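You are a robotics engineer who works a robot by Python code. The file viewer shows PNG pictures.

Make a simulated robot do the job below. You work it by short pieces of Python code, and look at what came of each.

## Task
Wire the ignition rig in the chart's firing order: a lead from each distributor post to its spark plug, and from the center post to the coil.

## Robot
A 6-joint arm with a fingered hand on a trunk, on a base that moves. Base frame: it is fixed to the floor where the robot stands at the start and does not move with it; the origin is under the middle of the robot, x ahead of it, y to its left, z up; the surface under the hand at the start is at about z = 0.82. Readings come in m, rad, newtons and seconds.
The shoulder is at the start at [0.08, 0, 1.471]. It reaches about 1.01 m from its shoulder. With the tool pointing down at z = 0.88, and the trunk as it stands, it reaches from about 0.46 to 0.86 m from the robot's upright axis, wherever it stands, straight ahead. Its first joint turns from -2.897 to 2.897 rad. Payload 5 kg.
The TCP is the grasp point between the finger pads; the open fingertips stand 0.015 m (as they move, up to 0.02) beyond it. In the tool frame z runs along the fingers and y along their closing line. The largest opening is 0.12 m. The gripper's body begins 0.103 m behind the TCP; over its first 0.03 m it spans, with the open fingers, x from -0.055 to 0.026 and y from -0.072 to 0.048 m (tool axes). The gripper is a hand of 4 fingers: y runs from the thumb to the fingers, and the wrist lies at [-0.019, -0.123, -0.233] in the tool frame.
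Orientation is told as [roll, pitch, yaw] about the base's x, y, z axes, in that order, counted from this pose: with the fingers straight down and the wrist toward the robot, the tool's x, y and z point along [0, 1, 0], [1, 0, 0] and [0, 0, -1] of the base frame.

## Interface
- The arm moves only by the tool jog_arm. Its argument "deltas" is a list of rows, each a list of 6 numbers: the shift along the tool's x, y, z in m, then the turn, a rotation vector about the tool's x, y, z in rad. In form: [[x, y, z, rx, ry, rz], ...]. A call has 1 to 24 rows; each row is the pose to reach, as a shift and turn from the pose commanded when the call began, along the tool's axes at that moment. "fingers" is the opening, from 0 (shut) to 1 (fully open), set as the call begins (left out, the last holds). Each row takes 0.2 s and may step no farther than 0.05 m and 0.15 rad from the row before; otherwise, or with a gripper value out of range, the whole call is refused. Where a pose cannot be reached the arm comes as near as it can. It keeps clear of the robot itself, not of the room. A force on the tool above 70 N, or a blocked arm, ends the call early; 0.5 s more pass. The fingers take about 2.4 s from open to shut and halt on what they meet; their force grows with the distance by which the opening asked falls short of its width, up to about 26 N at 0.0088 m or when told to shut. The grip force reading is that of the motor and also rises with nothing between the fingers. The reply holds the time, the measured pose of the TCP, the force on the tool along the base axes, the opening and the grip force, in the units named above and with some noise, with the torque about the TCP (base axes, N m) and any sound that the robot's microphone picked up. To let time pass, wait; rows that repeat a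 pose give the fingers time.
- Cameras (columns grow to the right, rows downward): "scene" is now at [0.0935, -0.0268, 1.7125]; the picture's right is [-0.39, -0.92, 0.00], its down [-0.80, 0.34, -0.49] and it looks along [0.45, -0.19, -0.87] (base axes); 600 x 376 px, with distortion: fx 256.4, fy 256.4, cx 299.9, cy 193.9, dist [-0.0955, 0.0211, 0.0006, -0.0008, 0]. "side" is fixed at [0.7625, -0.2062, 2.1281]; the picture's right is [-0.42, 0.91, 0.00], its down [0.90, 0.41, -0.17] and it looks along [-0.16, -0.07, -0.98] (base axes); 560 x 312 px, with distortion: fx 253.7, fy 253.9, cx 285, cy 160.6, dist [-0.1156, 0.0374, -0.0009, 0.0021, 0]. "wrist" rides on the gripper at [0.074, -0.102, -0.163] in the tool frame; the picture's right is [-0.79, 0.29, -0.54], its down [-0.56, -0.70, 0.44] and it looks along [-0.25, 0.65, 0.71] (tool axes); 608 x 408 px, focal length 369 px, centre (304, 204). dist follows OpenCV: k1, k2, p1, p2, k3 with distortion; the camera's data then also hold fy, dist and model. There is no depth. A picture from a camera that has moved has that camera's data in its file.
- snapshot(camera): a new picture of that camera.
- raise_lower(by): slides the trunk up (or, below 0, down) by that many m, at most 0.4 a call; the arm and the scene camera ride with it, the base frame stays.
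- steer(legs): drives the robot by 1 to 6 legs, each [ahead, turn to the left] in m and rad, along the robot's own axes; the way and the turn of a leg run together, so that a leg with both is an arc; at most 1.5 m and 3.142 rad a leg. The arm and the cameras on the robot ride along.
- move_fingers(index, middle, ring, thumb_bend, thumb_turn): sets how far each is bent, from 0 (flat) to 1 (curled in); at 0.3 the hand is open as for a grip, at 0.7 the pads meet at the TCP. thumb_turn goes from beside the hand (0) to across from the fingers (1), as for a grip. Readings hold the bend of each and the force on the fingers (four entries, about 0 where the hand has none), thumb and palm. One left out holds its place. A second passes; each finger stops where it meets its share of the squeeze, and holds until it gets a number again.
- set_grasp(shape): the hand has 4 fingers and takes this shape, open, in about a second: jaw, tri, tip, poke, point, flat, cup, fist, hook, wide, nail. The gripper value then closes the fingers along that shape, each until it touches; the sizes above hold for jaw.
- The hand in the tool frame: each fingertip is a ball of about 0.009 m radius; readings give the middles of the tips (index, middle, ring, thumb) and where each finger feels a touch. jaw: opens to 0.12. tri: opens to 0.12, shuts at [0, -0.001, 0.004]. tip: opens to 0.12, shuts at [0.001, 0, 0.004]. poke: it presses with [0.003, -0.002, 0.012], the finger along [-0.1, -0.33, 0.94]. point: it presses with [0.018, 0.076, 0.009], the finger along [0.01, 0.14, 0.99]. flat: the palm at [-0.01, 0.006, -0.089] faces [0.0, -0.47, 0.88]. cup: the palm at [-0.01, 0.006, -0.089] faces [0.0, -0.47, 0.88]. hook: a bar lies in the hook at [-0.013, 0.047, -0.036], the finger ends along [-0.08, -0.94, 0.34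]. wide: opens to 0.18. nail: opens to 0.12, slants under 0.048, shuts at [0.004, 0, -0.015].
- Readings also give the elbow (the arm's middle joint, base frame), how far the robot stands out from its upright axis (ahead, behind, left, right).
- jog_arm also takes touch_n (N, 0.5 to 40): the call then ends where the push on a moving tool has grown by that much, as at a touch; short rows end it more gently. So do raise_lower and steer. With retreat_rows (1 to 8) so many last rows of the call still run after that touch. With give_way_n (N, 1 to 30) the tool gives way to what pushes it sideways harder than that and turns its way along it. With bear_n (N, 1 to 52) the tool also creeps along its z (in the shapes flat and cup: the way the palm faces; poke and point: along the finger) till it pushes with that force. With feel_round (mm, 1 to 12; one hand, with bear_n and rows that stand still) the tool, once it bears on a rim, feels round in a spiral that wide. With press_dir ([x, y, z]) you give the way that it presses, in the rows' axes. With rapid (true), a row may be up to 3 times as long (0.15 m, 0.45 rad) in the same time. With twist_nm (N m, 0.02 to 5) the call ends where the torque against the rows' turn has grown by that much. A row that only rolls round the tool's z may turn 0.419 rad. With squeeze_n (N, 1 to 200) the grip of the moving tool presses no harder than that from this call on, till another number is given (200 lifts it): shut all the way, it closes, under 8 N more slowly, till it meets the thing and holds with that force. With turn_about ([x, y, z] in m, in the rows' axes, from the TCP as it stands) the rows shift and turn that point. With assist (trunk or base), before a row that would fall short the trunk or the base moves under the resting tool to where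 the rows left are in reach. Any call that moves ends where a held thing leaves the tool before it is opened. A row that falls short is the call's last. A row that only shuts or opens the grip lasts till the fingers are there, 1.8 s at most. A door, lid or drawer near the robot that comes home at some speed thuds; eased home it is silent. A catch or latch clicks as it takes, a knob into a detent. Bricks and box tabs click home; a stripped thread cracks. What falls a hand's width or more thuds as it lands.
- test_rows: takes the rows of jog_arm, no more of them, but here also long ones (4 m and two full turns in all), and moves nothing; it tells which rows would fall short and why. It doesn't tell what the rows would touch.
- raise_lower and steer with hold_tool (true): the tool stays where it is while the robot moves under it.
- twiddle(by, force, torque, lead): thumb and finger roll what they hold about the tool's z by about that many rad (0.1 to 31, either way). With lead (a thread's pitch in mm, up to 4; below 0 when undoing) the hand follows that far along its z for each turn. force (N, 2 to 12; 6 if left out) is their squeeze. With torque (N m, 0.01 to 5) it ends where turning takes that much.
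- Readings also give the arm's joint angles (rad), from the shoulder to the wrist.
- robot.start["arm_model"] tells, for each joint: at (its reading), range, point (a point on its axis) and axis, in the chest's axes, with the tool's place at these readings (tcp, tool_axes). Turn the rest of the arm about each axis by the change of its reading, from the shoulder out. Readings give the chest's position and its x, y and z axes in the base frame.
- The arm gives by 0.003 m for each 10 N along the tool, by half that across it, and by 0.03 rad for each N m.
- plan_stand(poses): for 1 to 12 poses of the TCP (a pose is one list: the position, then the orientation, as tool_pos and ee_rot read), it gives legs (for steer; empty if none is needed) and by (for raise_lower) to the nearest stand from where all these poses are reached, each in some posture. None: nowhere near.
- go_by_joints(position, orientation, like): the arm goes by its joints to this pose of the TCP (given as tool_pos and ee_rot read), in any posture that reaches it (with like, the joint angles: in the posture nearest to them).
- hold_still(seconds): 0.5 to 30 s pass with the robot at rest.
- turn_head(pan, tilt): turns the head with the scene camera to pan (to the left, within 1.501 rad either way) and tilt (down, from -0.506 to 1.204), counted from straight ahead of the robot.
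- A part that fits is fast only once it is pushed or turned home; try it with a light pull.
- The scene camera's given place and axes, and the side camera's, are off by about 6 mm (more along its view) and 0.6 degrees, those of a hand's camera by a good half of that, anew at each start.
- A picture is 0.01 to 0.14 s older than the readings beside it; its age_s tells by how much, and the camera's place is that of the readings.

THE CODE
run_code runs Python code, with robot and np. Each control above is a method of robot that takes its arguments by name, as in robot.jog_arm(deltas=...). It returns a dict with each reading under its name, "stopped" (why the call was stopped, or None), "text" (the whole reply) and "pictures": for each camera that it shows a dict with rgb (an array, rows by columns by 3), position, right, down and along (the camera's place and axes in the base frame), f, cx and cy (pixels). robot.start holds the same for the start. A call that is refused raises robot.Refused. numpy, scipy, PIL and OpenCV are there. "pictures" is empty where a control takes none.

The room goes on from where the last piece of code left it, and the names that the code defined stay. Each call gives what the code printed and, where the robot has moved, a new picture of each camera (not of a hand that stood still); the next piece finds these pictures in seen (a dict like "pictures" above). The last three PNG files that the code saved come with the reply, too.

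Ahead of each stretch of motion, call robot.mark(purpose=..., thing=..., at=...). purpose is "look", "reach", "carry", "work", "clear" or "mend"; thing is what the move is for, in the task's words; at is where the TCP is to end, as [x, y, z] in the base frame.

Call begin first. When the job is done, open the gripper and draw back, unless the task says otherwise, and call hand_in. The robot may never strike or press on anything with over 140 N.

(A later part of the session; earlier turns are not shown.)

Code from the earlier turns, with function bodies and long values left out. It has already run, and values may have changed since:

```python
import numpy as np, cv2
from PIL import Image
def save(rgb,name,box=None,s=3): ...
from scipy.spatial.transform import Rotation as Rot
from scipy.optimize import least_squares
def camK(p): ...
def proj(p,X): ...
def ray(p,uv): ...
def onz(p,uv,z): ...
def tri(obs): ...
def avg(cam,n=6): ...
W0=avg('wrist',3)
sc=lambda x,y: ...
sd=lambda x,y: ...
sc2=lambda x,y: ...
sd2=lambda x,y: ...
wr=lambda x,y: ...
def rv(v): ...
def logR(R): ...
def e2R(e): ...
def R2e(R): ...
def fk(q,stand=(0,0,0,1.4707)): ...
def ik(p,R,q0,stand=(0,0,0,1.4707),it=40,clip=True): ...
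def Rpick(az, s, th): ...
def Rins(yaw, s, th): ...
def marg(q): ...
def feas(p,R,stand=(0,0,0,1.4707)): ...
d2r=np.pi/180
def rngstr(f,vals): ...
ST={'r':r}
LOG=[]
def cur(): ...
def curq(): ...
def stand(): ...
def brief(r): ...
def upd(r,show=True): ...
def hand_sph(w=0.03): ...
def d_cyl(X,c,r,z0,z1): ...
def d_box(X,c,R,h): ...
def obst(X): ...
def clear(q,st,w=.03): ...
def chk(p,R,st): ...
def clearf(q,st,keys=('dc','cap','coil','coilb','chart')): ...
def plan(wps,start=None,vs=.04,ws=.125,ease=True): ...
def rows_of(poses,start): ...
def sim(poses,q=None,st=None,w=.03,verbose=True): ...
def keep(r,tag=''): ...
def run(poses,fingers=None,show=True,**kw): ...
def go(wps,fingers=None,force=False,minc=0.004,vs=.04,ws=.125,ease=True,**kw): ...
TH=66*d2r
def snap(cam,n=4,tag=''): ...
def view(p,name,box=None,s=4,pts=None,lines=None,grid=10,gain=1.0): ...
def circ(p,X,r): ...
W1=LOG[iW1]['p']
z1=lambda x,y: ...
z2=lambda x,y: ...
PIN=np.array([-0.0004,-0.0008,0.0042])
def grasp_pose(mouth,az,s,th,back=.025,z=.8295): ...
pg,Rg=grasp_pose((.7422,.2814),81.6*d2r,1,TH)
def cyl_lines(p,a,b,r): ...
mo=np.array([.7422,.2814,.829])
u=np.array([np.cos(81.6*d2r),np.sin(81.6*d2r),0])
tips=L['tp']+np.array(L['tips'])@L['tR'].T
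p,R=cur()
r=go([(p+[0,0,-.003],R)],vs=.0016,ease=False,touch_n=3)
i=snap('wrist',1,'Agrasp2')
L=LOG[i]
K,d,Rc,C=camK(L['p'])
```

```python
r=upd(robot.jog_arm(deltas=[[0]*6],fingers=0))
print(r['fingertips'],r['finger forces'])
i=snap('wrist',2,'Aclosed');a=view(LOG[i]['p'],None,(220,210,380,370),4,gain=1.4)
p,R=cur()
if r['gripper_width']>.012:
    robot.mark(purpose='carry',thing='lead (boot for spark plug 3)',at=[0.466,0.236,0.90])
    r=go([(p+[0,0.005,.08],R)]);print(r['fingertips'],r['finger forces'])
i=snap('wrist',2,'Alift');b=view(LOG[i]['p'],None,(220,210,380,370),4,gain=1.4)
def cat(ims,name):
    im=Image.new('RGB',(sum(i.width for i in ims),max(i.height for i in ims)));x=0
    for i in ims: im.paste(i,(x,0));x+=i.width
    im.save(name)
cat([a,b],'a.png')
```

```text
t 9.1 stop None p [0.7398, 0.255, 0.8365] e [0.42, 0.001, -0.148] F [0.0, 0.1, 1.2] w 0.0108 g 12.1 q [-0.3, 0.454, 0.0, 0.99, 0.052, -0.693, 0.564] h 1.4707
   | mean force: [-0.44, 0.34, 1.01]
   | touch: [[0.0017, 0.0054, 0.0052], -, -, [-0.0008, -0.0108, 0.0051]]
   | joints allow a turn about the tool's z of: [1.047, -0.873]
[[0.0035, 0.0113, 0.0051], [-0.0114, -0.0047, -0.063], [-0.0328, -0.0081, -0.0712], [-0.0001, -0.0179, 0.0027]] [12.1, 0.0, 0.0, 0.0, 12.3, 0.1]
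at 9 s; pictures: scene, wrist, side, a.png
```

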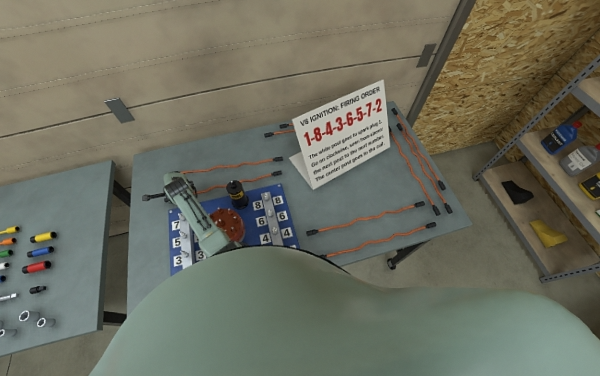

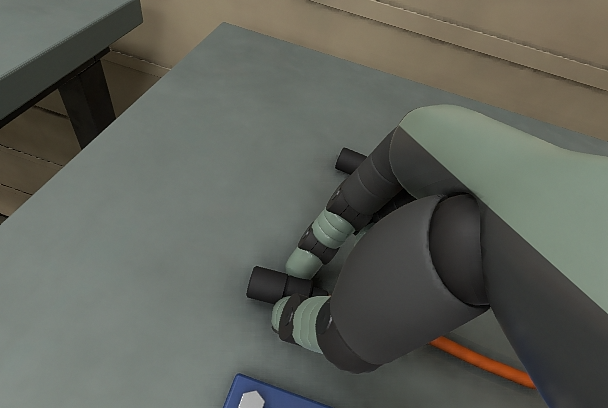

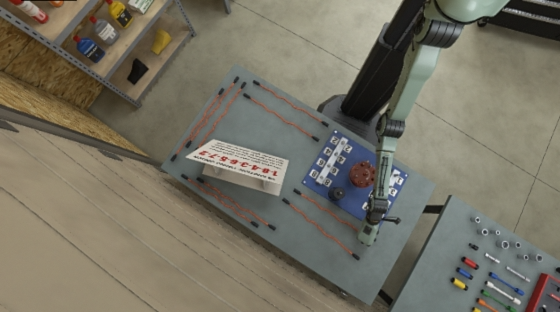

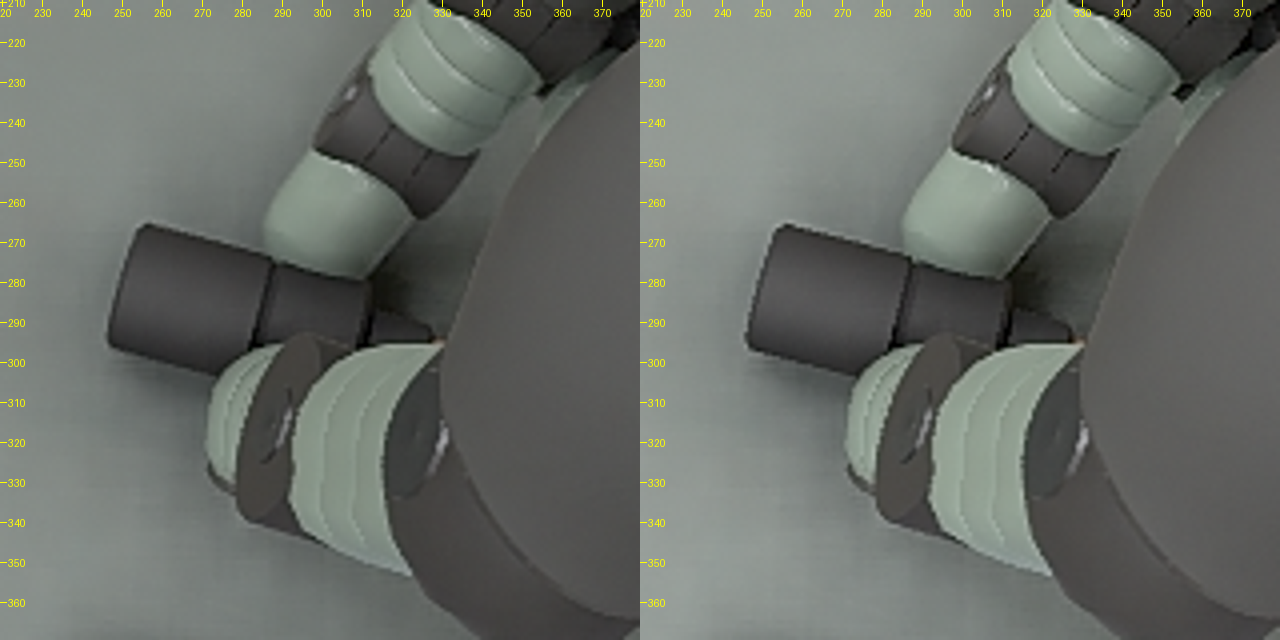

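```python
robot.mark(purpose='carry',thing='lead (boot for spark plug 3)',at=[0.466,0.236,0.90])
p,R=cur()
R1=Rins(20*d2r,1,TH)
r=go([(p+[0,0.01,.05],R),((.735,.34,1.03),Rot.from_rotvec(.45*logR(R1@R.T)).as_matrix()@R),((.73,.42,1.13),R1)])
print(r['fingertips'],r['finger forces'])
i=snap('wrist',2,'Alift');b=view(LOG[i]['p'],'a.png',(220,210,380,370),4,gain=1.4)
i=snap('scene',3);a=view(LOG[i]['p'],None,(70,90,250,270),4,grid=20)
i=snap('side',3);b=view(LOG[i]['p'],None,(310,140,490,312),4,grid=20);cat([a,b],'b.png')
```

```text
rows 16 bad [13, 14, 15] margin 0.07 jump 0.59 clear (0.043, 'board', 'tIP', 0) qend [-0.89  1.22  0.11 -1.27 -1.34  0.44]
Traceback (most recent call last):
  File "code16", line 5, in <module>
    r=go([(p+[0,0.01,.05],R),((.735,.34,1.03),Rot.from_rotvec(.45*logR(R1@R.T)).as_matrix()@R),((.73,.42,1.13),R1)])
  File "code8", line 50, in go
    raise RuntimeError('not run')
RuntimeError: not run
at 9 s; pictures: none, as the robot has not moved
```

```python
p,R=cur()
R1=Rins(42*d2r,1,TH)
r=go([(p+[0,0.01,.05],R),((.735,.34,1.03),Rot.from_rotvec(.45*logR(R1@R.T)).as_matrix()@R),((.73,.42,1.13),R1)])
print(r['fingertips'],r['finger forces'])
i=snap('wrist',2,'Alift');b=view(LOG[i]['p'],'a.png',(220,210,380,370),4,gain=1.4)
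i=snap('scene',3);a=view(LOG[i]['p'],None,(70,90,250,270),4,grid=20)
i=snap('side',3);b=view(LOG[i]['p'],None,(310,140,490,312),4,grid=20);cat([a,b],'b.png')
```

```text
rows 17 bad [] margin 0.78 jump 0.11 clear (0.043, 'board', 'tIP', 0) qend [-0.86  0.76  1.05 -1.07 -1.14 -0.18]
t 10.8 stop stopped in row 6: the held thing left the tool; the commanded pose is now the measured one p [0.7393, 0.2881, 0.9497] e [0.179, -0.103, -0.028] F [-0.6, -0.1, 0.1] w 0.0001 g 5.3 q [-0.428, 0.48, 0.0, 1.304, -0.202, -1.04, 0.541] h 1.4705
   | joints allow a turn about the tool's z of: [1.222, -1.571]
   | stopped in row 6: the held thing left the tool; the commanded pose is now the measured one
[[0.0032, 0.0086, 0.0046], [-0.0107, -0.0053, -0.0562], [-0.0329, -0.0078, -0.0653], [0.0001, -0.0111, 0.004]] [0.1, 0.1, 0.0, 0.0, 0.0, 0.0]
at 11 s; pictures: scene, wrist, side, a.png, b.png
```

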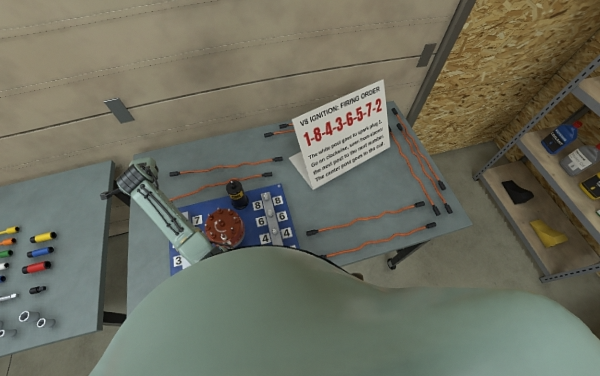

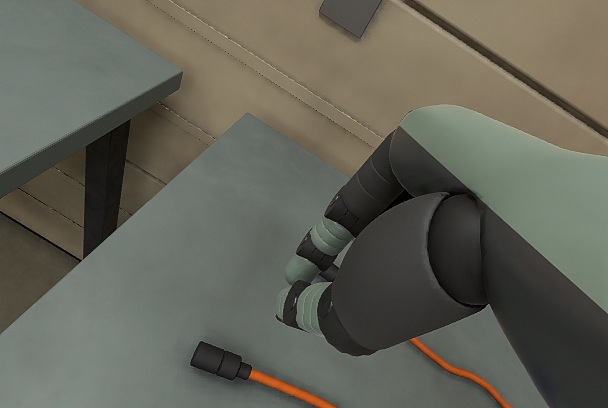

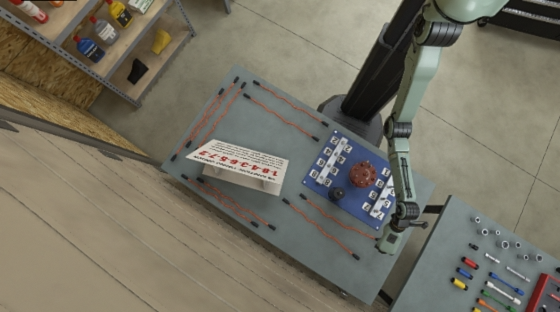

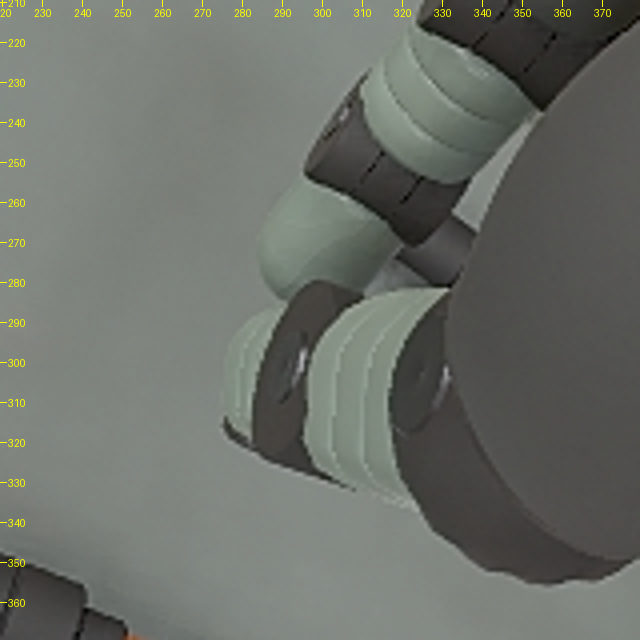

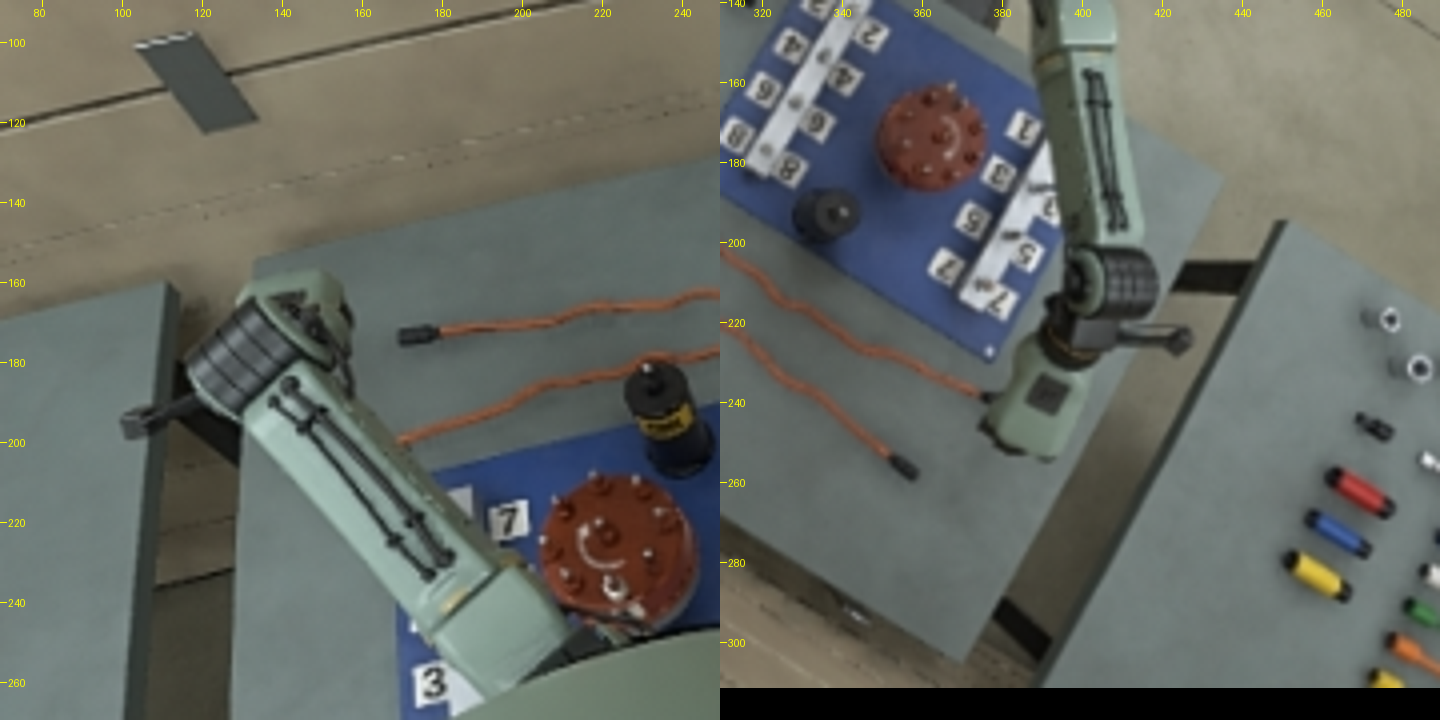

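```python
from scipy.ndimage import map_coordinates, gaussian_filter
HEp=np.array([0.0747,-0.1012,-0.1637])
HER=Rot.from_matrix(np.array([[-0.7894,0.2878,-0.5422],[-0.5596,-0.7004,0.4430],[-0.2523,0.6531,0.7141]])).as_matrix()
def he(L,tool=False):
    p=dict(L['p'])
    tp,tR=(np.zeros(3),np.eye(3)) if tool else (L['tp'],L['tR'])
    Rw=HER@tR.T;p['position']=tp+tR@HEp;p['right'],p['down'],p['along']=Rw
    return p
BR,BR2,BN=.009,.0085,.0055;BL1,BL2,BL3=.019,.033,.042
def boot_samples(p,mo,u,parts=('side','end','side2','neck','shoulder'),s1=(.002,.017)):
    # mo: mouth centre, u: unit vector toward the mouth. gives 3D contour points and outward 3D directions
    C=np.array(p['position']);v=mo-.015*u-C;n=np.cross(u,v);n/=np.linalg.norm(n);m=np.cross(u,n)
    if m@v>0:m=-m
    X=[];N=[]
    for sg in(1,-1):
        if 'side' in parts:
            for t in np.linspace(*s1,8):X.append(mo-t*u+sg*BR*n);N.append(sg*n)
        if 'side2' in parts:
            for t in np.linspace(.021,.031,5):X.append(mo-t*u+sg*BR2*n);N.append(sg*n)
        if 'neck' in parts:
            for t in np.linspace(.037,.041,2):X.append(mo-t*u+sg*BN*n);N.append(sg*n)
    if 'end' in parts:
        sg=1 if (mo-C)@u>0 else -1
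        for a in np.linspace(-1.05,1.05,9):X.append(mo+BR*(np.sin(a)*n+sg*np.cos(a)*m));N.append(u)
    return np.array(X),np.array(N)
def boot_lines(p,mo,u):
    return cyl_lines(p,mo,mo-BL1*u,BR)+cyl_lines(p,mo-BL1*u,mo-BL2*u,BR2)[1:]+cyl_lines(p,mo-BL2*u,mo-BL3*u,BN)[1:]
def gray(p):
    g=np.asarray(p['rgb'],float).max(2);return gaussian_filter(np.log(g+12),.6)
def fit_edges(p,f,x0,sig,parts,ranges=(8,4,2.5,2),prior=None,s1=(.002,.017),thr=.06):
    G=gray(p);x=np.array(x0,float);x0=x.copy();sig=np.array(sig,float)
    for rg in ranges:
        X,N=boot_samples(p,*f(x),parts,s1);uv=proj(p,X);nn=proj(p,X+1e-3*N)-uv;nn/=np.linalg.norm(nn,axis=1)[:,None]
        ts=np.arange(-rg-.5,rg+.51,.25);pts=uv[:,None]+ts[None,:,None]*nn[:,None]
        pr=map_coordinates(G,[pts[...,1],pts[...,0]],order=1,mode='nearest');g=(pr[:,4:]-pr[:,:-4]);tt=ts[2:-2]
        k=g.argmax(1);gm=g.max(1);ok=(gm>thr)&(k>0)&(k<len(tt)-1)
        off=np.array([ (np.maximum(gi-.6*gi.max(),0)*(np.abs(tt-tt[ki])<1.3)*tt).sum()/max(1e-9,(np.maximum(gi-.6*gi.max(),0)*(np.abs(tt-tt[ki])<1.3)).sum()) for gi,ki in zip(g,k)])
        tg=uv+off[:,None]*nn
        def res(x):
            e=((proj(p,boot_samples(p,*f(x),parts,s1)[0])-tg)*nn).sum(1)[ok]/.4
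            e=np.sign(e)*np.sqrt(2*np.log1p(e*e/2))
            return np.r_[e,(x-x0)/sig,prior(x) if prior else []]
        x=least_squares(res,x,x_scale=sig).x
    e=((proj(p,boot_samples(p,*f(x),parts,s1)[0])-tg)*nn).sum(1)[ok]
    return x,(int(ok.sum()),len(ok),round(float(np.median(np.abs(e))),2) if ok.any() else None)
def fit_lying(p,uv_m,uv_t,z=.829,name='a.png',parts=('side','end','side2','neck'),ranges=(4,2.5,2)):
    a=onz(p,uv_m,z);b=onz(p,uv_t,z);az=np.arctan2(*(a-b)[1::-1])
    f=lambda x:(np.array([x[0],x[1],z]),np.array([np.cos(x[2]),np.sin(x[2]),0]))
    x,info=fit_edges(p,f,[a[0],a[1],az],[.005,.005,.2],parts,ranges)
    c=proj(p,f(x)[0]-.02*f(x)[1])[0]
    im=view(p,name,(c[0]-55,c[1]-45,c[0]+55,c[1]+45),6,lines=boot_lines(p,*f(x)),gain=1.4)
    print('mouth',x[:2],'az',round(x[2]/d2r,1),info);return x
iw=[i for i,L in enumerate(LOG) if L['cam']=='wrist'];print([(i,LOG[i]['tag']) for i in iw])
xa=fit_lying(he(LOG[6]),(253.5,276),(310,296),name='b.png')
xa=fit_lying(he(LOG[iw[-1]]),(195,353),(248,373))
print(fit_lying(LOG[iw[-1]]['p'],(195,353),(248,373),name=None))
```

```text
[(2, 'start'), (5, ''), (6, 'Agrasp'), (7, 'Agrasp2'), (8, 'Aclosed'), (9, 'Alift'), (10, 'Alift')]
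mouth [0.7416 0.2827] az 82.5 (39, 39, 0.29)
mouth [0.729  0.3185] az 92.4 (39, 39, 0.28)
mouth [0.7293 0.3188] az 92.4 (39, 39, 0.26)
[0.7293 0.3188 1.6135]
at 11 s; pictures: b.png, a.png
```

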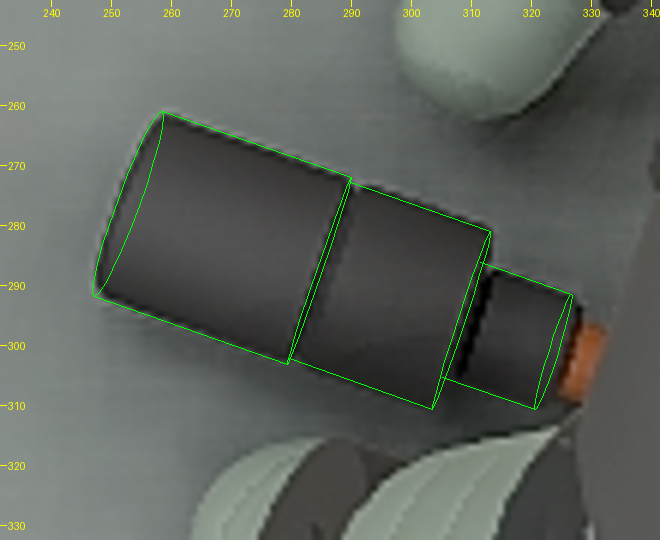

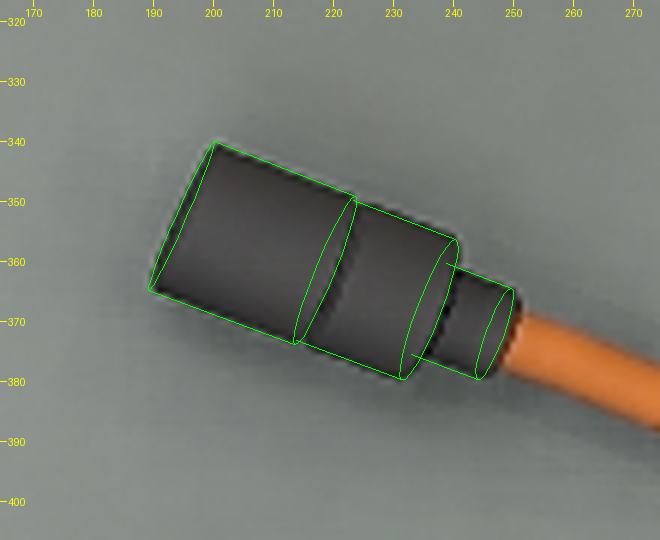

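```python
TH=72*d2r
Rg=Rpick(xa[2],1,TH);u=np.array([np.cos(xa[2]),np.sin(xa[2]),0])
c=np.r_[xa[:2],.829]-.023*u
pg=c-Rg@np.array([.002,0,-.008])
robot.mark(purpose='mend',thing='lead (boot for spark plug 3)',at=pg.tolist())
r=upd(robot.set_grasp(shape='nail'));print(r['fingertips'],r['bend'])
r=go([(pg+[0,0,.035],Rg)],fingers=.27,vs=.02)
print(r['fingertips'],r['bend'])
i=snap('wrist',2,'nail');L=LOG[i];p=he(L);tips=L['tp']+np.array(L['tips'])@L['tR'].T
view(p,'a.png',(220,190,400,400),5,lines=[circ(p,tips[0],.009),circ(p,tips[3],.009)],gain=1.4)
```

```text
t 11.7 stop None p [0.7408, 0.2903, 0.9483] e [0.179, -0.103, -0.028] F [1.2, -0.6, -0.9] w 0.1156 g 0.0 q [-0.428, 0.48, 0.0, 1.302, -0.201, -1.04, 0.543] h 1.471
[[-0.0004, 0.0671, 0.0047], [-0.0108, -0.0041, -0.0549], [-0.0329, -0.0078, -0.0653], [-0.0002, -0.0675, 0.0031]] [0.31, 0.93, 0.95, 0.33, 0.98]
rows 6 bad [] margin 0.96 jump 0.07 clear (0.037, 'board', 'tIP', 5) qend [-0.36  0.5   1.    0.06 -0.8   0.4 ]
t 13.4 stop None p [0.7278, 0.2951, 0.8571] e [0.313, -0.004, 0.038] F [0.8, 0.4, 0.9] w 0.0391 g 0.0 q [-0.363, 0.496, 0.0, 1.016, 0.056, -0.803, 0.405] h 1.471
   | joints allow a turn about the tool's z of: [1.047, -0.873]
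[[0.0034, 0.028, -0.0151], [-0.0108, -0.0041, -0.0549], [-0.0329, -0.0078, -0.0653], [0.0032, -0.0296, -0.0162]] [0.69, 0.93, 0.95, 0.47, 1.0]
at 13 s; pictures: scene, wrist, side, a.png
```

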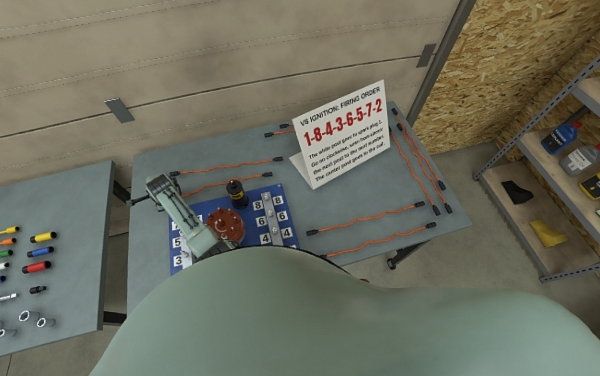

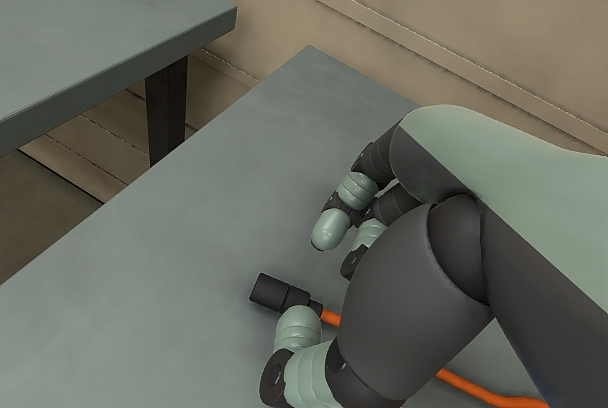

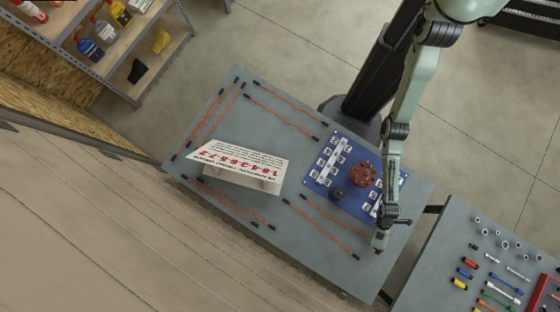

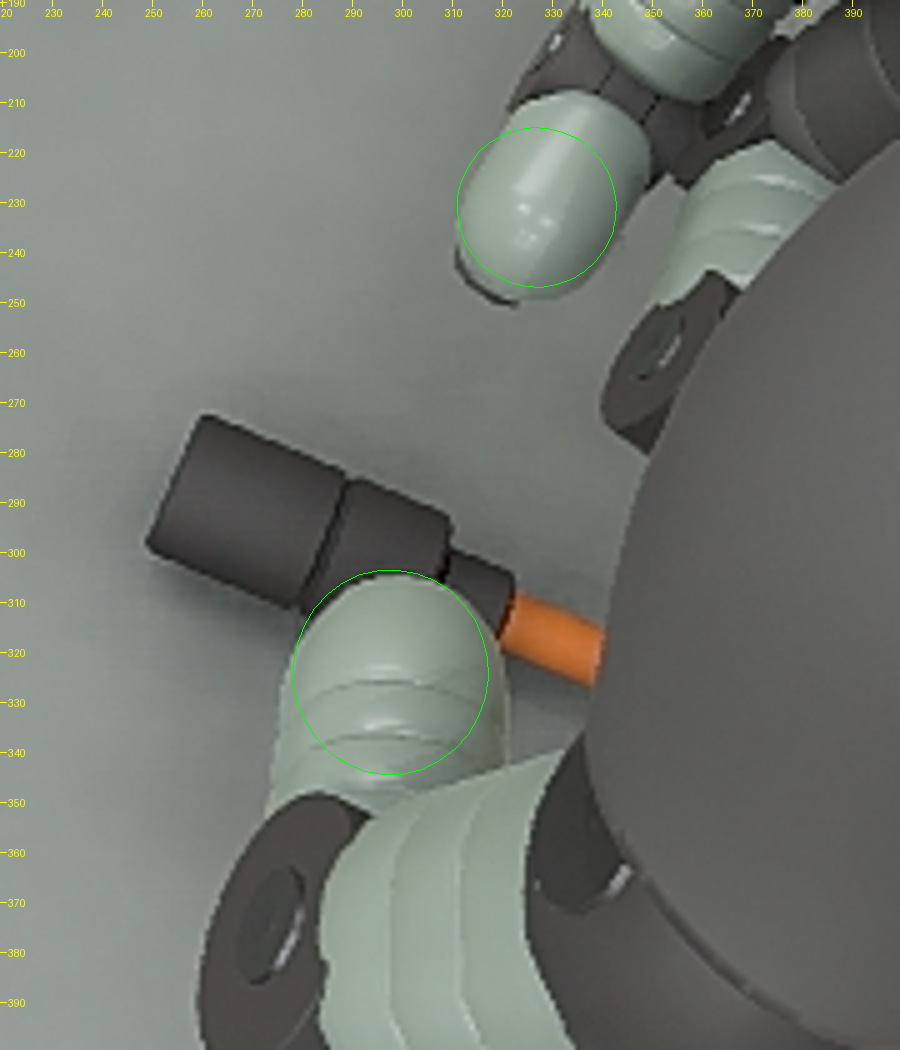

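```python
PIN=np.array([.0033,-.0008,-.0157])
xa=fit_lying(p,(255,285),(320,312),name=None,parts=('side','end'))
Rg=Rpick(xa[2],1,TH);u=np.array([np.cos(xa[2]),np.sin(xa[2]),0])
c=np.r_[xa[:2],.829]-.023*u;pg=c-Rg@PIN;print(pg)
r=go([(pg+[0,0,.008],Rg)],vs=.015,force=True)
r=go([(pg+[0,0,-.004],Rg)],vs=.004,ease=False,touch_n=3,force=True)
p,R=cur();print('tips',p+np.array(r['fingertips'])@R.T,r['finger forces'])
i=snap('wrist',2,'nail');a=view(LOG[i]['p'],None,(230,200,390,380),4,gain=1.4)
r=upd(robot.jog_arm(deltas=[[0]*6]*2,fingers=0,squeeze_n=8,bear_n=3,press_dir=(R.T@[0,0,-1]).tolist()))
p,R=cur();print(r['fingertips'],'tips',p+np.array(r['fingertips'])@R.T,r['finger forces'])
i=snap('wrist',2,'nail');b=view(LOG[i]['p'],None,(230,200,390,380),4,gain=1.4);cat([a,b],'a.png')
```

```text
mouth [0.7286 0.3195] az 92.2 (25, 25, 0.19)
[0.7302 0.2983 0.813 ]
rows 4 bad [] margin 0.8 jump 0.07 clear (0.006, 'table', 'iDIP', 3) qend [-0.36  0.54  0.83  0.07 -0.67  0.39]
t 14.7 stop None p [0.7293, 0.298, 0.8197] e [0.316, 0.006, 0.039] F [0.2, -0.1, 0.6] w 0.0321 g 0.0 q [-0.365, 0.546, 0.0, 0.819, 0.07, -0.663, 0.393] h 1.471
   | joints allow a turn about the tool's z of: [0.873, -0.524]
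rows 3 bad [] margin 0.73 jump 0.02 clear (-0.006, 'table', 'iDIP', 2) qend [-0.36  0.56  0.76  0.07 -0.62  0.39]
t 15.9 stop stopped in row 3: the force on the tool changed by as much as was asked; the commanded pose now lies on the row's line, as far along as the tool got p [0.7326, 0.2989, 0.8133] e [0.316, 0.004, 0.039] F [-0.8, 0.5, 1.0] w 0.0321 g 0.1 q [-0.365, 0.56, 0.0, 0.778, 0.073, -0.635, 0.389] h 1.471
   | joints allow a turn about the tool's z of: [0.698, -0.524]
   | stopped in row 3: the force on the tool changed by as much as was asked; the commanded pose now lies on the row's line, as far along as the tool got
tips [[0.7574 0.2989 0.8289]
 [0.7304 0.2706 0.8632]
 [0.727  0.2471 0.8652]
 [0.7069 0.2961 0.8309]] [0.2, 0.0, 0.0, 0.1, 0.1, 0.0]
t 18.1 stop None p [0.7331, 0.2984, 0.8125] e [0.316, 0.001, 0.039] F [-0.7, 0.3, 4.2] w 0.0115 g 7.9 q [-0.365, 0.564, 0.0, 0.766, 0.073, -0.627, 0.389] h 1.4699
   | mean force: [-0.87, -0.02, 4.49]
   | touch: [[0.004, 0.0066, -0.0151], -, -, [0.002, -0.0103, -0.0139]]
   | joints allow a turn about the tool's z of: [0.698, -0.524]
[[0.0046, 0.012, -0.0153], [-0.0116, -0.0043, -0.0676], [-0.0327, -0.0055, -0.0759], [0.0037, -0.0181, -0.0165]] tips [[0.7451 0.2985 0.8285]
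 [0.7301 0.2662 0.8732]
 [0.7298 0.2436 0.8745]
 [0.7151 0.2961 0.8294]] [7.2, 0.0, 0.0, 0.1, 10.0, 0.0]
at 18 s; pictures: scene, wrist, side, a.png
```

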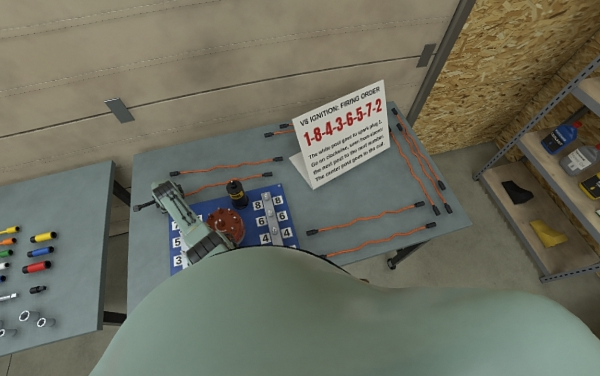

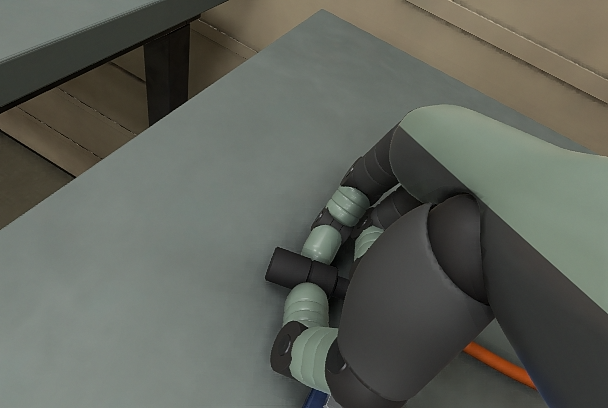

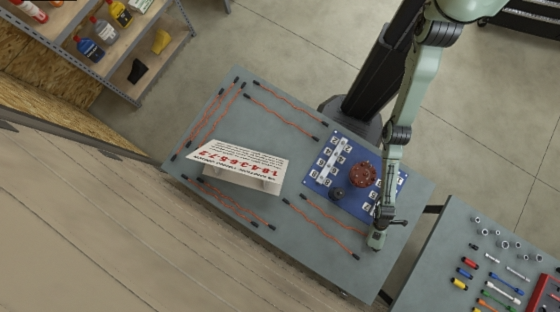

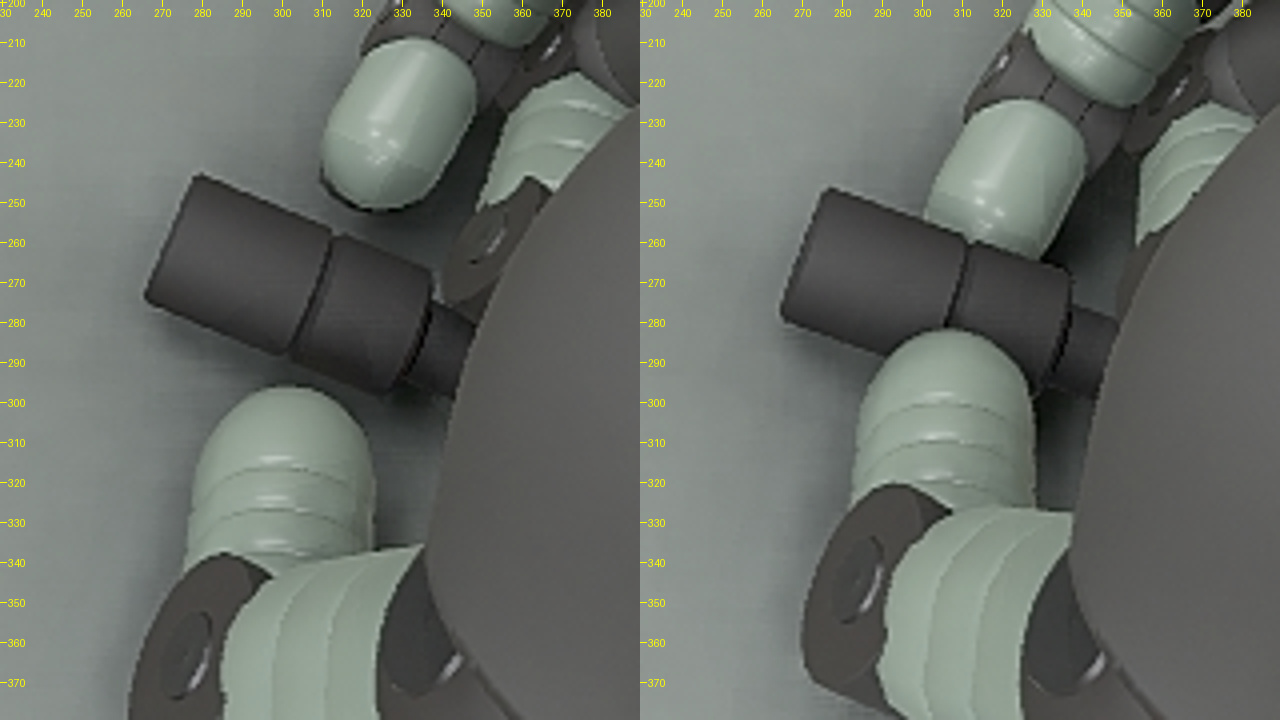

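```python
def fit_held(L,mo0,u0,name='a.png',parts=('side','end'),s1=(.002,.015),ranges=(9,5,2.5,2),show=True,box=(240,215,370,325)):
    p=he(L,True);t=np.array(L['tips']);mid=(t[0]+t[3])/2;ax=(t[0]-t[3]);ax/=np.linalg.norm(ax)
    u0=np.array(u0)/np.linalg.norm(u0);e1=np.cross([0,1,0],u0);e1/=np.linalg.norm(e1);e2=np.cross(u0,e1)
    def f(x):
        u=u0+x[3]*e1+x[4]*e2;return np.array(x[:3]),u/np.linalg.norm(u)
    def prior(x):
        mo,u=f(x);c=mo+u*((mid-mo)@u)
        return [((c-mid)@ax-.0003)/.0004,(c-mid)@np.cross(ax,u)/.003,(u@ax)/.06]
    x,info=fit_edges(p,f,np.r_[mo0,0,0],[.01,.01,.01,.4,.4],parts,ranges,prior,s1)
    mo,u=f(x);c=mo+u*((mid-mo)@u)
    if show:print('held mouth',mo,'u',u,'th',round(np.arctan2(u[0],u[2])/d2r,1),'uy',round(np.arcsin(u[1])/d2r,1),'back',round((mo-mid)@u,4),'off',(c-mid),info)
    im=view(p,name,box,5,lines=boot_lines(p,mo,u),gain=1.4)
    return mo,u,im
u0=np.array([np.sin(TH),0,np.cos(TH)])
mo,uu,a=fit_held(LOG[-1],PIN+.022*u0,u0,None)
robot.mark(purpose='carry',thing='lead (boot for spark plug 3)',at=[0.466,0.236,0.90])
p,R=cur()
r=run([(p+[0,0,z],R) for z in(.006,.014,.026,.042,.055,.06)])
print(r['fingertips'],r['finger forces'])
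i=snap('wrist',2,'lift');mo,uu,b=fit_held(LOG[i],mo,uu,None);cat([a,b],'a.png')
```

```text
held mouth [ 0.0243 -0.004  -0.0064] u [ 0.9454 -0.064   0.3196] th 71.3 uy -3.7 back 0.0222 off [-0.0008  0.0005  0.0024] (25, 25, 0.13)
t 19.9 stop None p [0.7327, 0.2991, 0.871] e [0.316, 0.002, 0.039] F [0.5, 0.4, -0.3] w 0.0101 g 7.8 q [-0.363, 0.508, 0.0, 1.04, 0.058, -0.843, 0.41] h 1.4704
   | touch: [[0.0055, 0.0056, -0.0147], -, -, [0.0038, -0.0112, -0.0166]]
   | joints allow a turn about the tool's z of: [1.047, -1.047]
[[0.0046, 0.012, -0.0153], [-0.0114, -0.0029, -0.0683], [-0.0327, -0.0045, -0.0783], [0.0033, -0.0189, -0.0163]] [6.5, 0.1, 0.1, 0.1, 6.5, 0.0]
held mouth [ 0.0248 -0.004  -0.0073] u [ 0.965  -0.049   0.2577] th 75.1 uy -2.8 back 0.0224 off [-0.0007  0.0005  0.0027] (25, 25, 0.11)
at 20 s; pictures: scene, wrist, side, a.png
```

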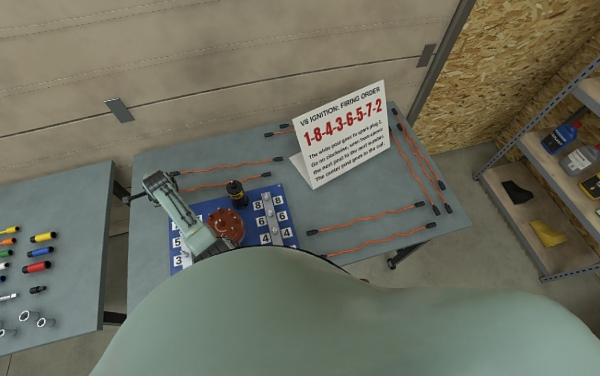

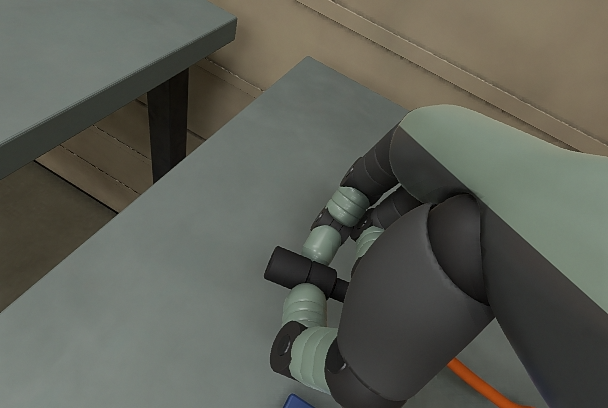

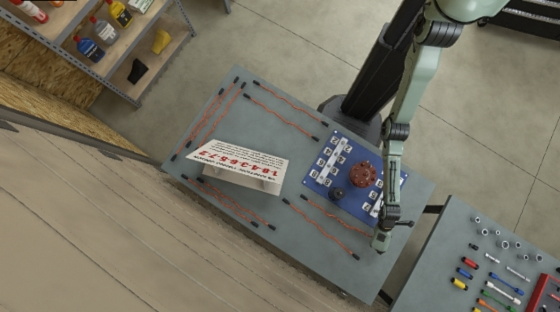

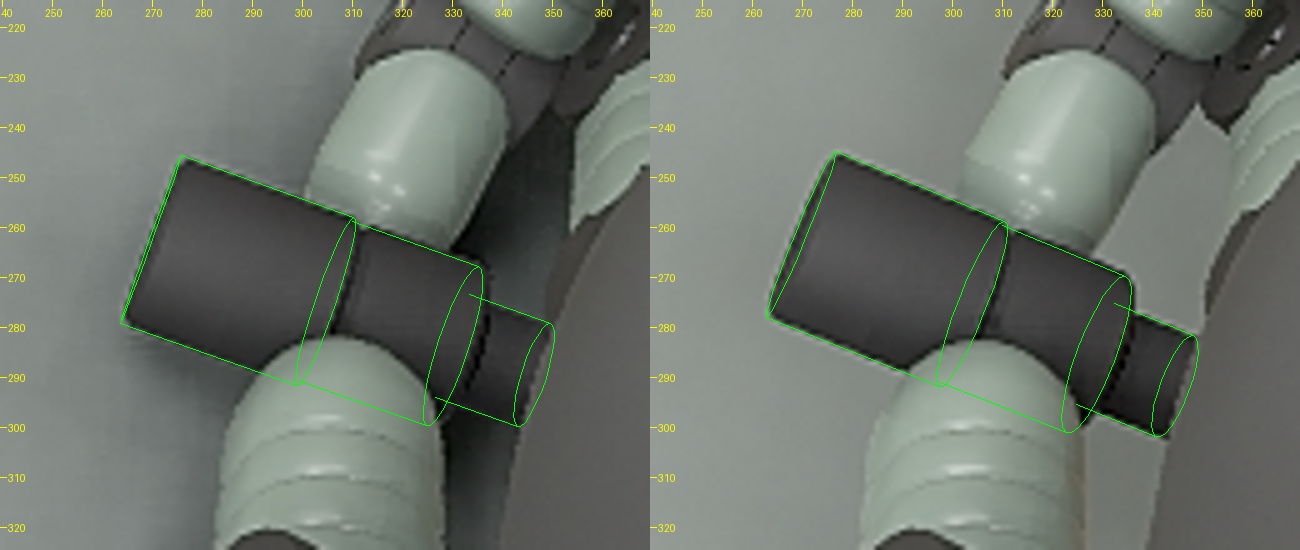

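```python
p,R=cur()
R1=Rins(42*d2r,1,TH)
Rm=Rot.from_rotvec(.4*logR(R1@R.T)).as_matrix()@R
r=go([((.735,.35,1.0),Rm)],fingers=0,squeeze_n=15,force=True)
print(r['fingertips'],r['finger forces'])
i=snap('wrist',2,'lift');mo,uu,b=fit_held(LOG[i],mo,uu)
```

```text
rows 7 bad [] margin 0.85 jump 0.11 clear (0.067, 'board', 'tIP', 0) qend [-0.62  0.62  1.2  -0.51 -1.15  0.27]
t 21.8 stop None p [0.733, 0.3495, 1.0] e [-0.31, -0.141, 0.31] F [-0.6, -0.4, -1.5] w 0.0089 g 15.0 q [-0.621, 0.614, 0.0, 1.215, -0.508, -1.155, 0.269] h 1.4704
   | touch: [[0.005, 0.0063, -0.0146], -, -, [0.0044, -0.0089, -0.0157]]
   | joints allow a turn about the tool's z of: [1.047, -1.571]
[[0.0048, 0.0115, -0.0136], [-0.0114, -0.0029, -0.0683], [-0.0327, -0.0045, -0.0783], [0.0033, -0.0182, -0.0169]] [13.9, 0.0, 0.0, 0.0, 14.0, 0.0]
held mouth [ 0.0254 -0.0039 -0.0092] u [ 0.9813 -0.0463  0.1869] th 79.2 uy -2.7 back 0.0221 off [-0.0004  0.0005  0.002 ] (25, 25, 0.19)
at 22 s; pictures: scene, wrist, side, a.png
```

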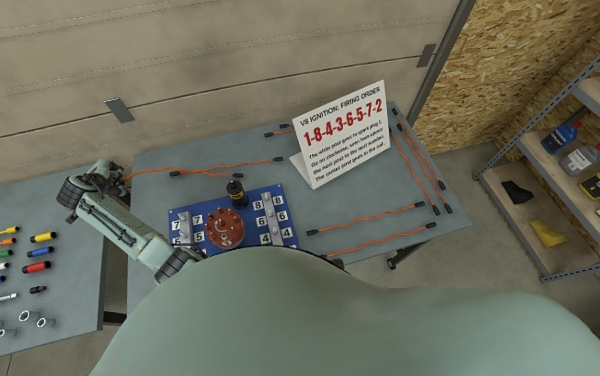

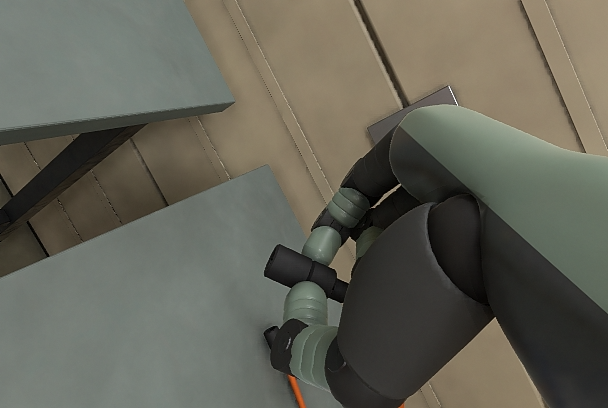

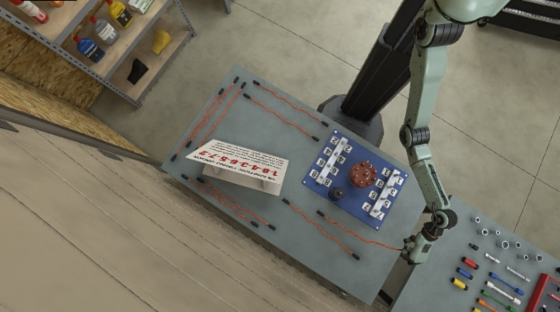

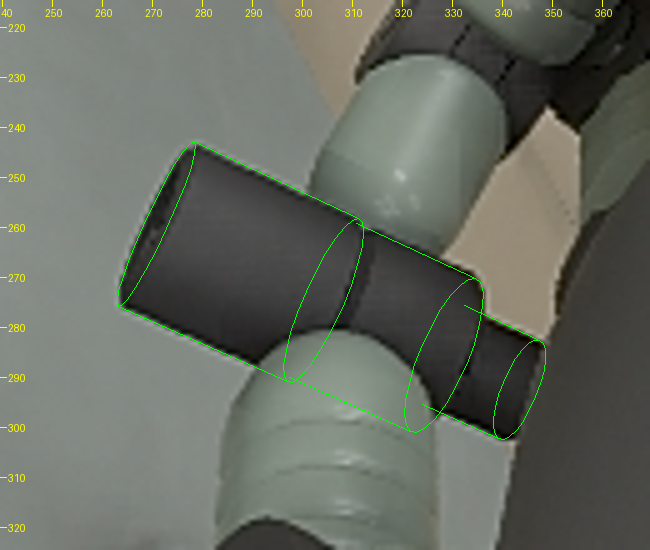

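```python
R1=Rins(55*d2r,1,72*d2r)
r=go([((.735,.43,1.17),R1)],vs=.045,ws=.14)
print(r['fingertips'],r['finger forces'])
i=snap('wrist',2,'lift');mo,uu,b=fit_held(LOG[i],mo,uu)
i=snap('scene',3);a=view(LOG[i]['p'],None,(20,90,250,270),3.5,grid=20)
i=snap('side',3);b=view(LOG[i]['p'],None,(310,140,490,312),3.5,grid=20);cat([a,b],'b.png')
```

```text
rows 10 bad [] margin 0.85 jump 0.1 clear (0.177, 'cap', 'fore', 0) qend [-0.84  0.66  1.29 -0.95 -0.99 -0.48]
t 26.9 stop None p [0.7367, 0.4307, 1.1708] e [-1.261, 0.005, 0.959] F [0.0, 0.3, -0.9] w 0.0089 g 15.4 q [-0.838, 0.661, 0.0, 1.285, -0.956, -0.988, -0.48] h 1.4704
   | touch: [[0.0049, 0.0062, -0.0146], -, -, [0.0047, -0.011, -0.0161]]
   | joints allow a turn about the tool's z of: [1.222, -1.396]
[[0.0046, 0.0115, -0.0147], [-0.0114, -0.0029, -0.0683], [-0.0327, -0.0045, -0.0783], [0.0046, -0.0172, -0.0168]] [14.0, 0.0, 0.1, 0.0, 13.2, 0.1]
held mouth [ 0.0269 -0.0019 -0.0112] u [0.9315 0.0129 0.3635] th 68.7 uy 0.7 back 0.0224 off [ 0.0014  0.0006 -0.0036] (14, 25, 0.81)
at 29 s; pictures: scene, wrist, side, a.png, b.png
```

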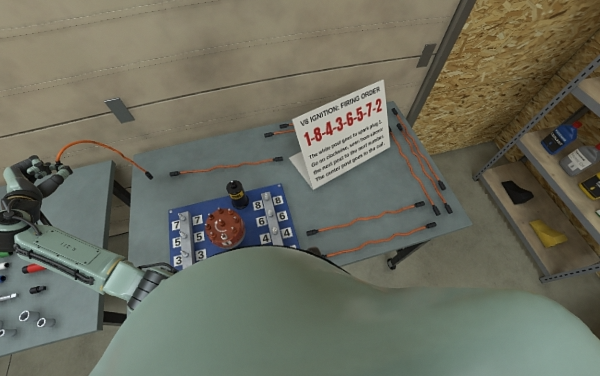

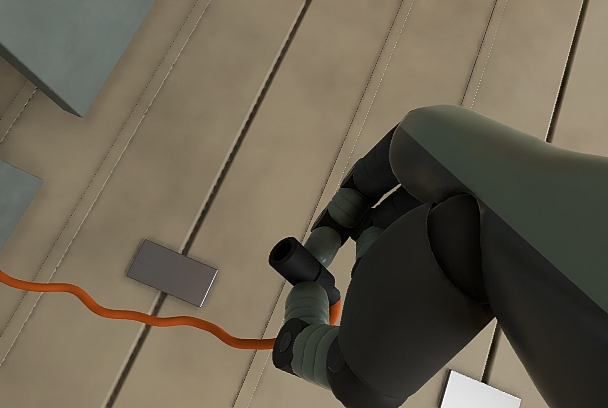

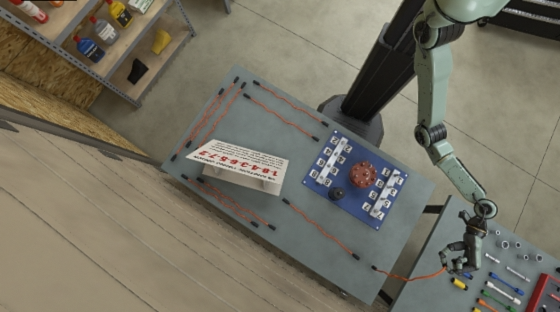

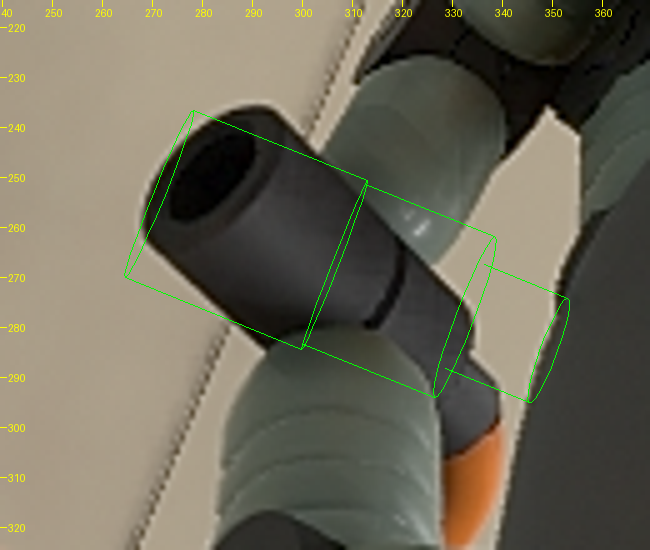

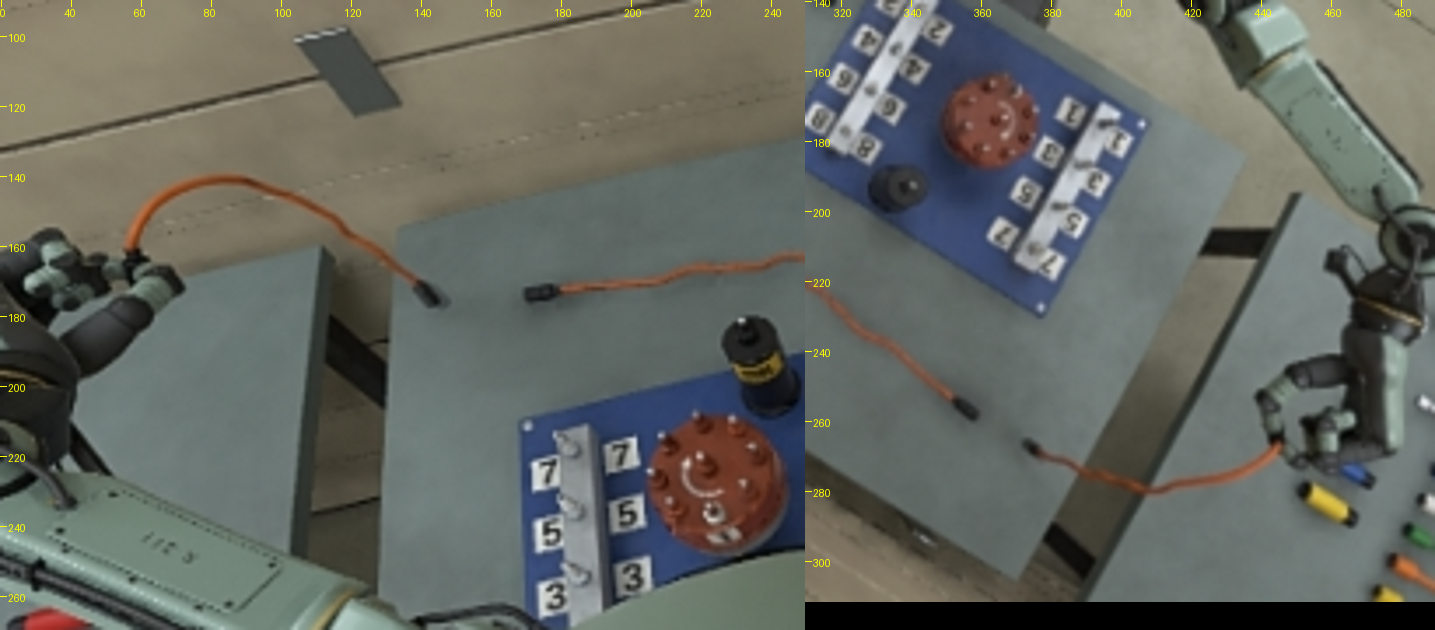

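```python
def held_init(L,th,back=.0224):
    t=np.array(L['tips']);mid=(t[0]+t[3])/2;u=np.array([np.sin(th),0,np.cos(th)]);return mid+back*u+[0,0,.002],u
iw=[i for i,L in enumerate(LOG) if L['cam']=='wrist'];L=LOG[iw[-1]]
m1,u1,a=fit_held(L,*held_init(L,120*d2r),None)
L2=dict(L);L2['p']=seen['wrist'];m2,u2,b=fit_held(L2,m1,u1,None)
cat([a,b],'a.png')
r=robot.snapshot(camera='wrist');print(r['text'],r.keys())
L2['p']=r['pictures']['wrist'];m2,u2,b=fit_held(L2,m2,u2,None)
print(tri([(seen['scene'],(151.5,177.5)),(seen['side'],(373,266))]))
```

```text
held mouth [ 0.0252 -0.0027 -0.0199] u [ 0.95   -0.0149 -0.312 ] th 108.2 uy -0.9 back 0.0208 off [0.0008 0.0005 0.0023] (25, 25, 0.2)
held mouth [ 0.0249 -0.0029 -0.0196] u [ 0.9519 -0.0257 -0.3052] th 107.8 uy -1.5 back 0.0205 off [0.0008 0.0004 0.0024] (25, 25, 0.19)
taken dict_keys(['stopped', 'text', 'taken', 'pictures'])
held mouth [ 0.0249 -0.0028 -0.0193] u [ 0.9558 -0.0181 -0.2934] th 107.1 uy -1.0 back 0.0204 off [0.0008 0.0005 0.0025] (25, 25, 0.17)
(array([0.8576, 0.3192, 0.8409]), [0.0032571035323376257, 0.0032571035323377593])
at 30 s; pictures: a.png
```

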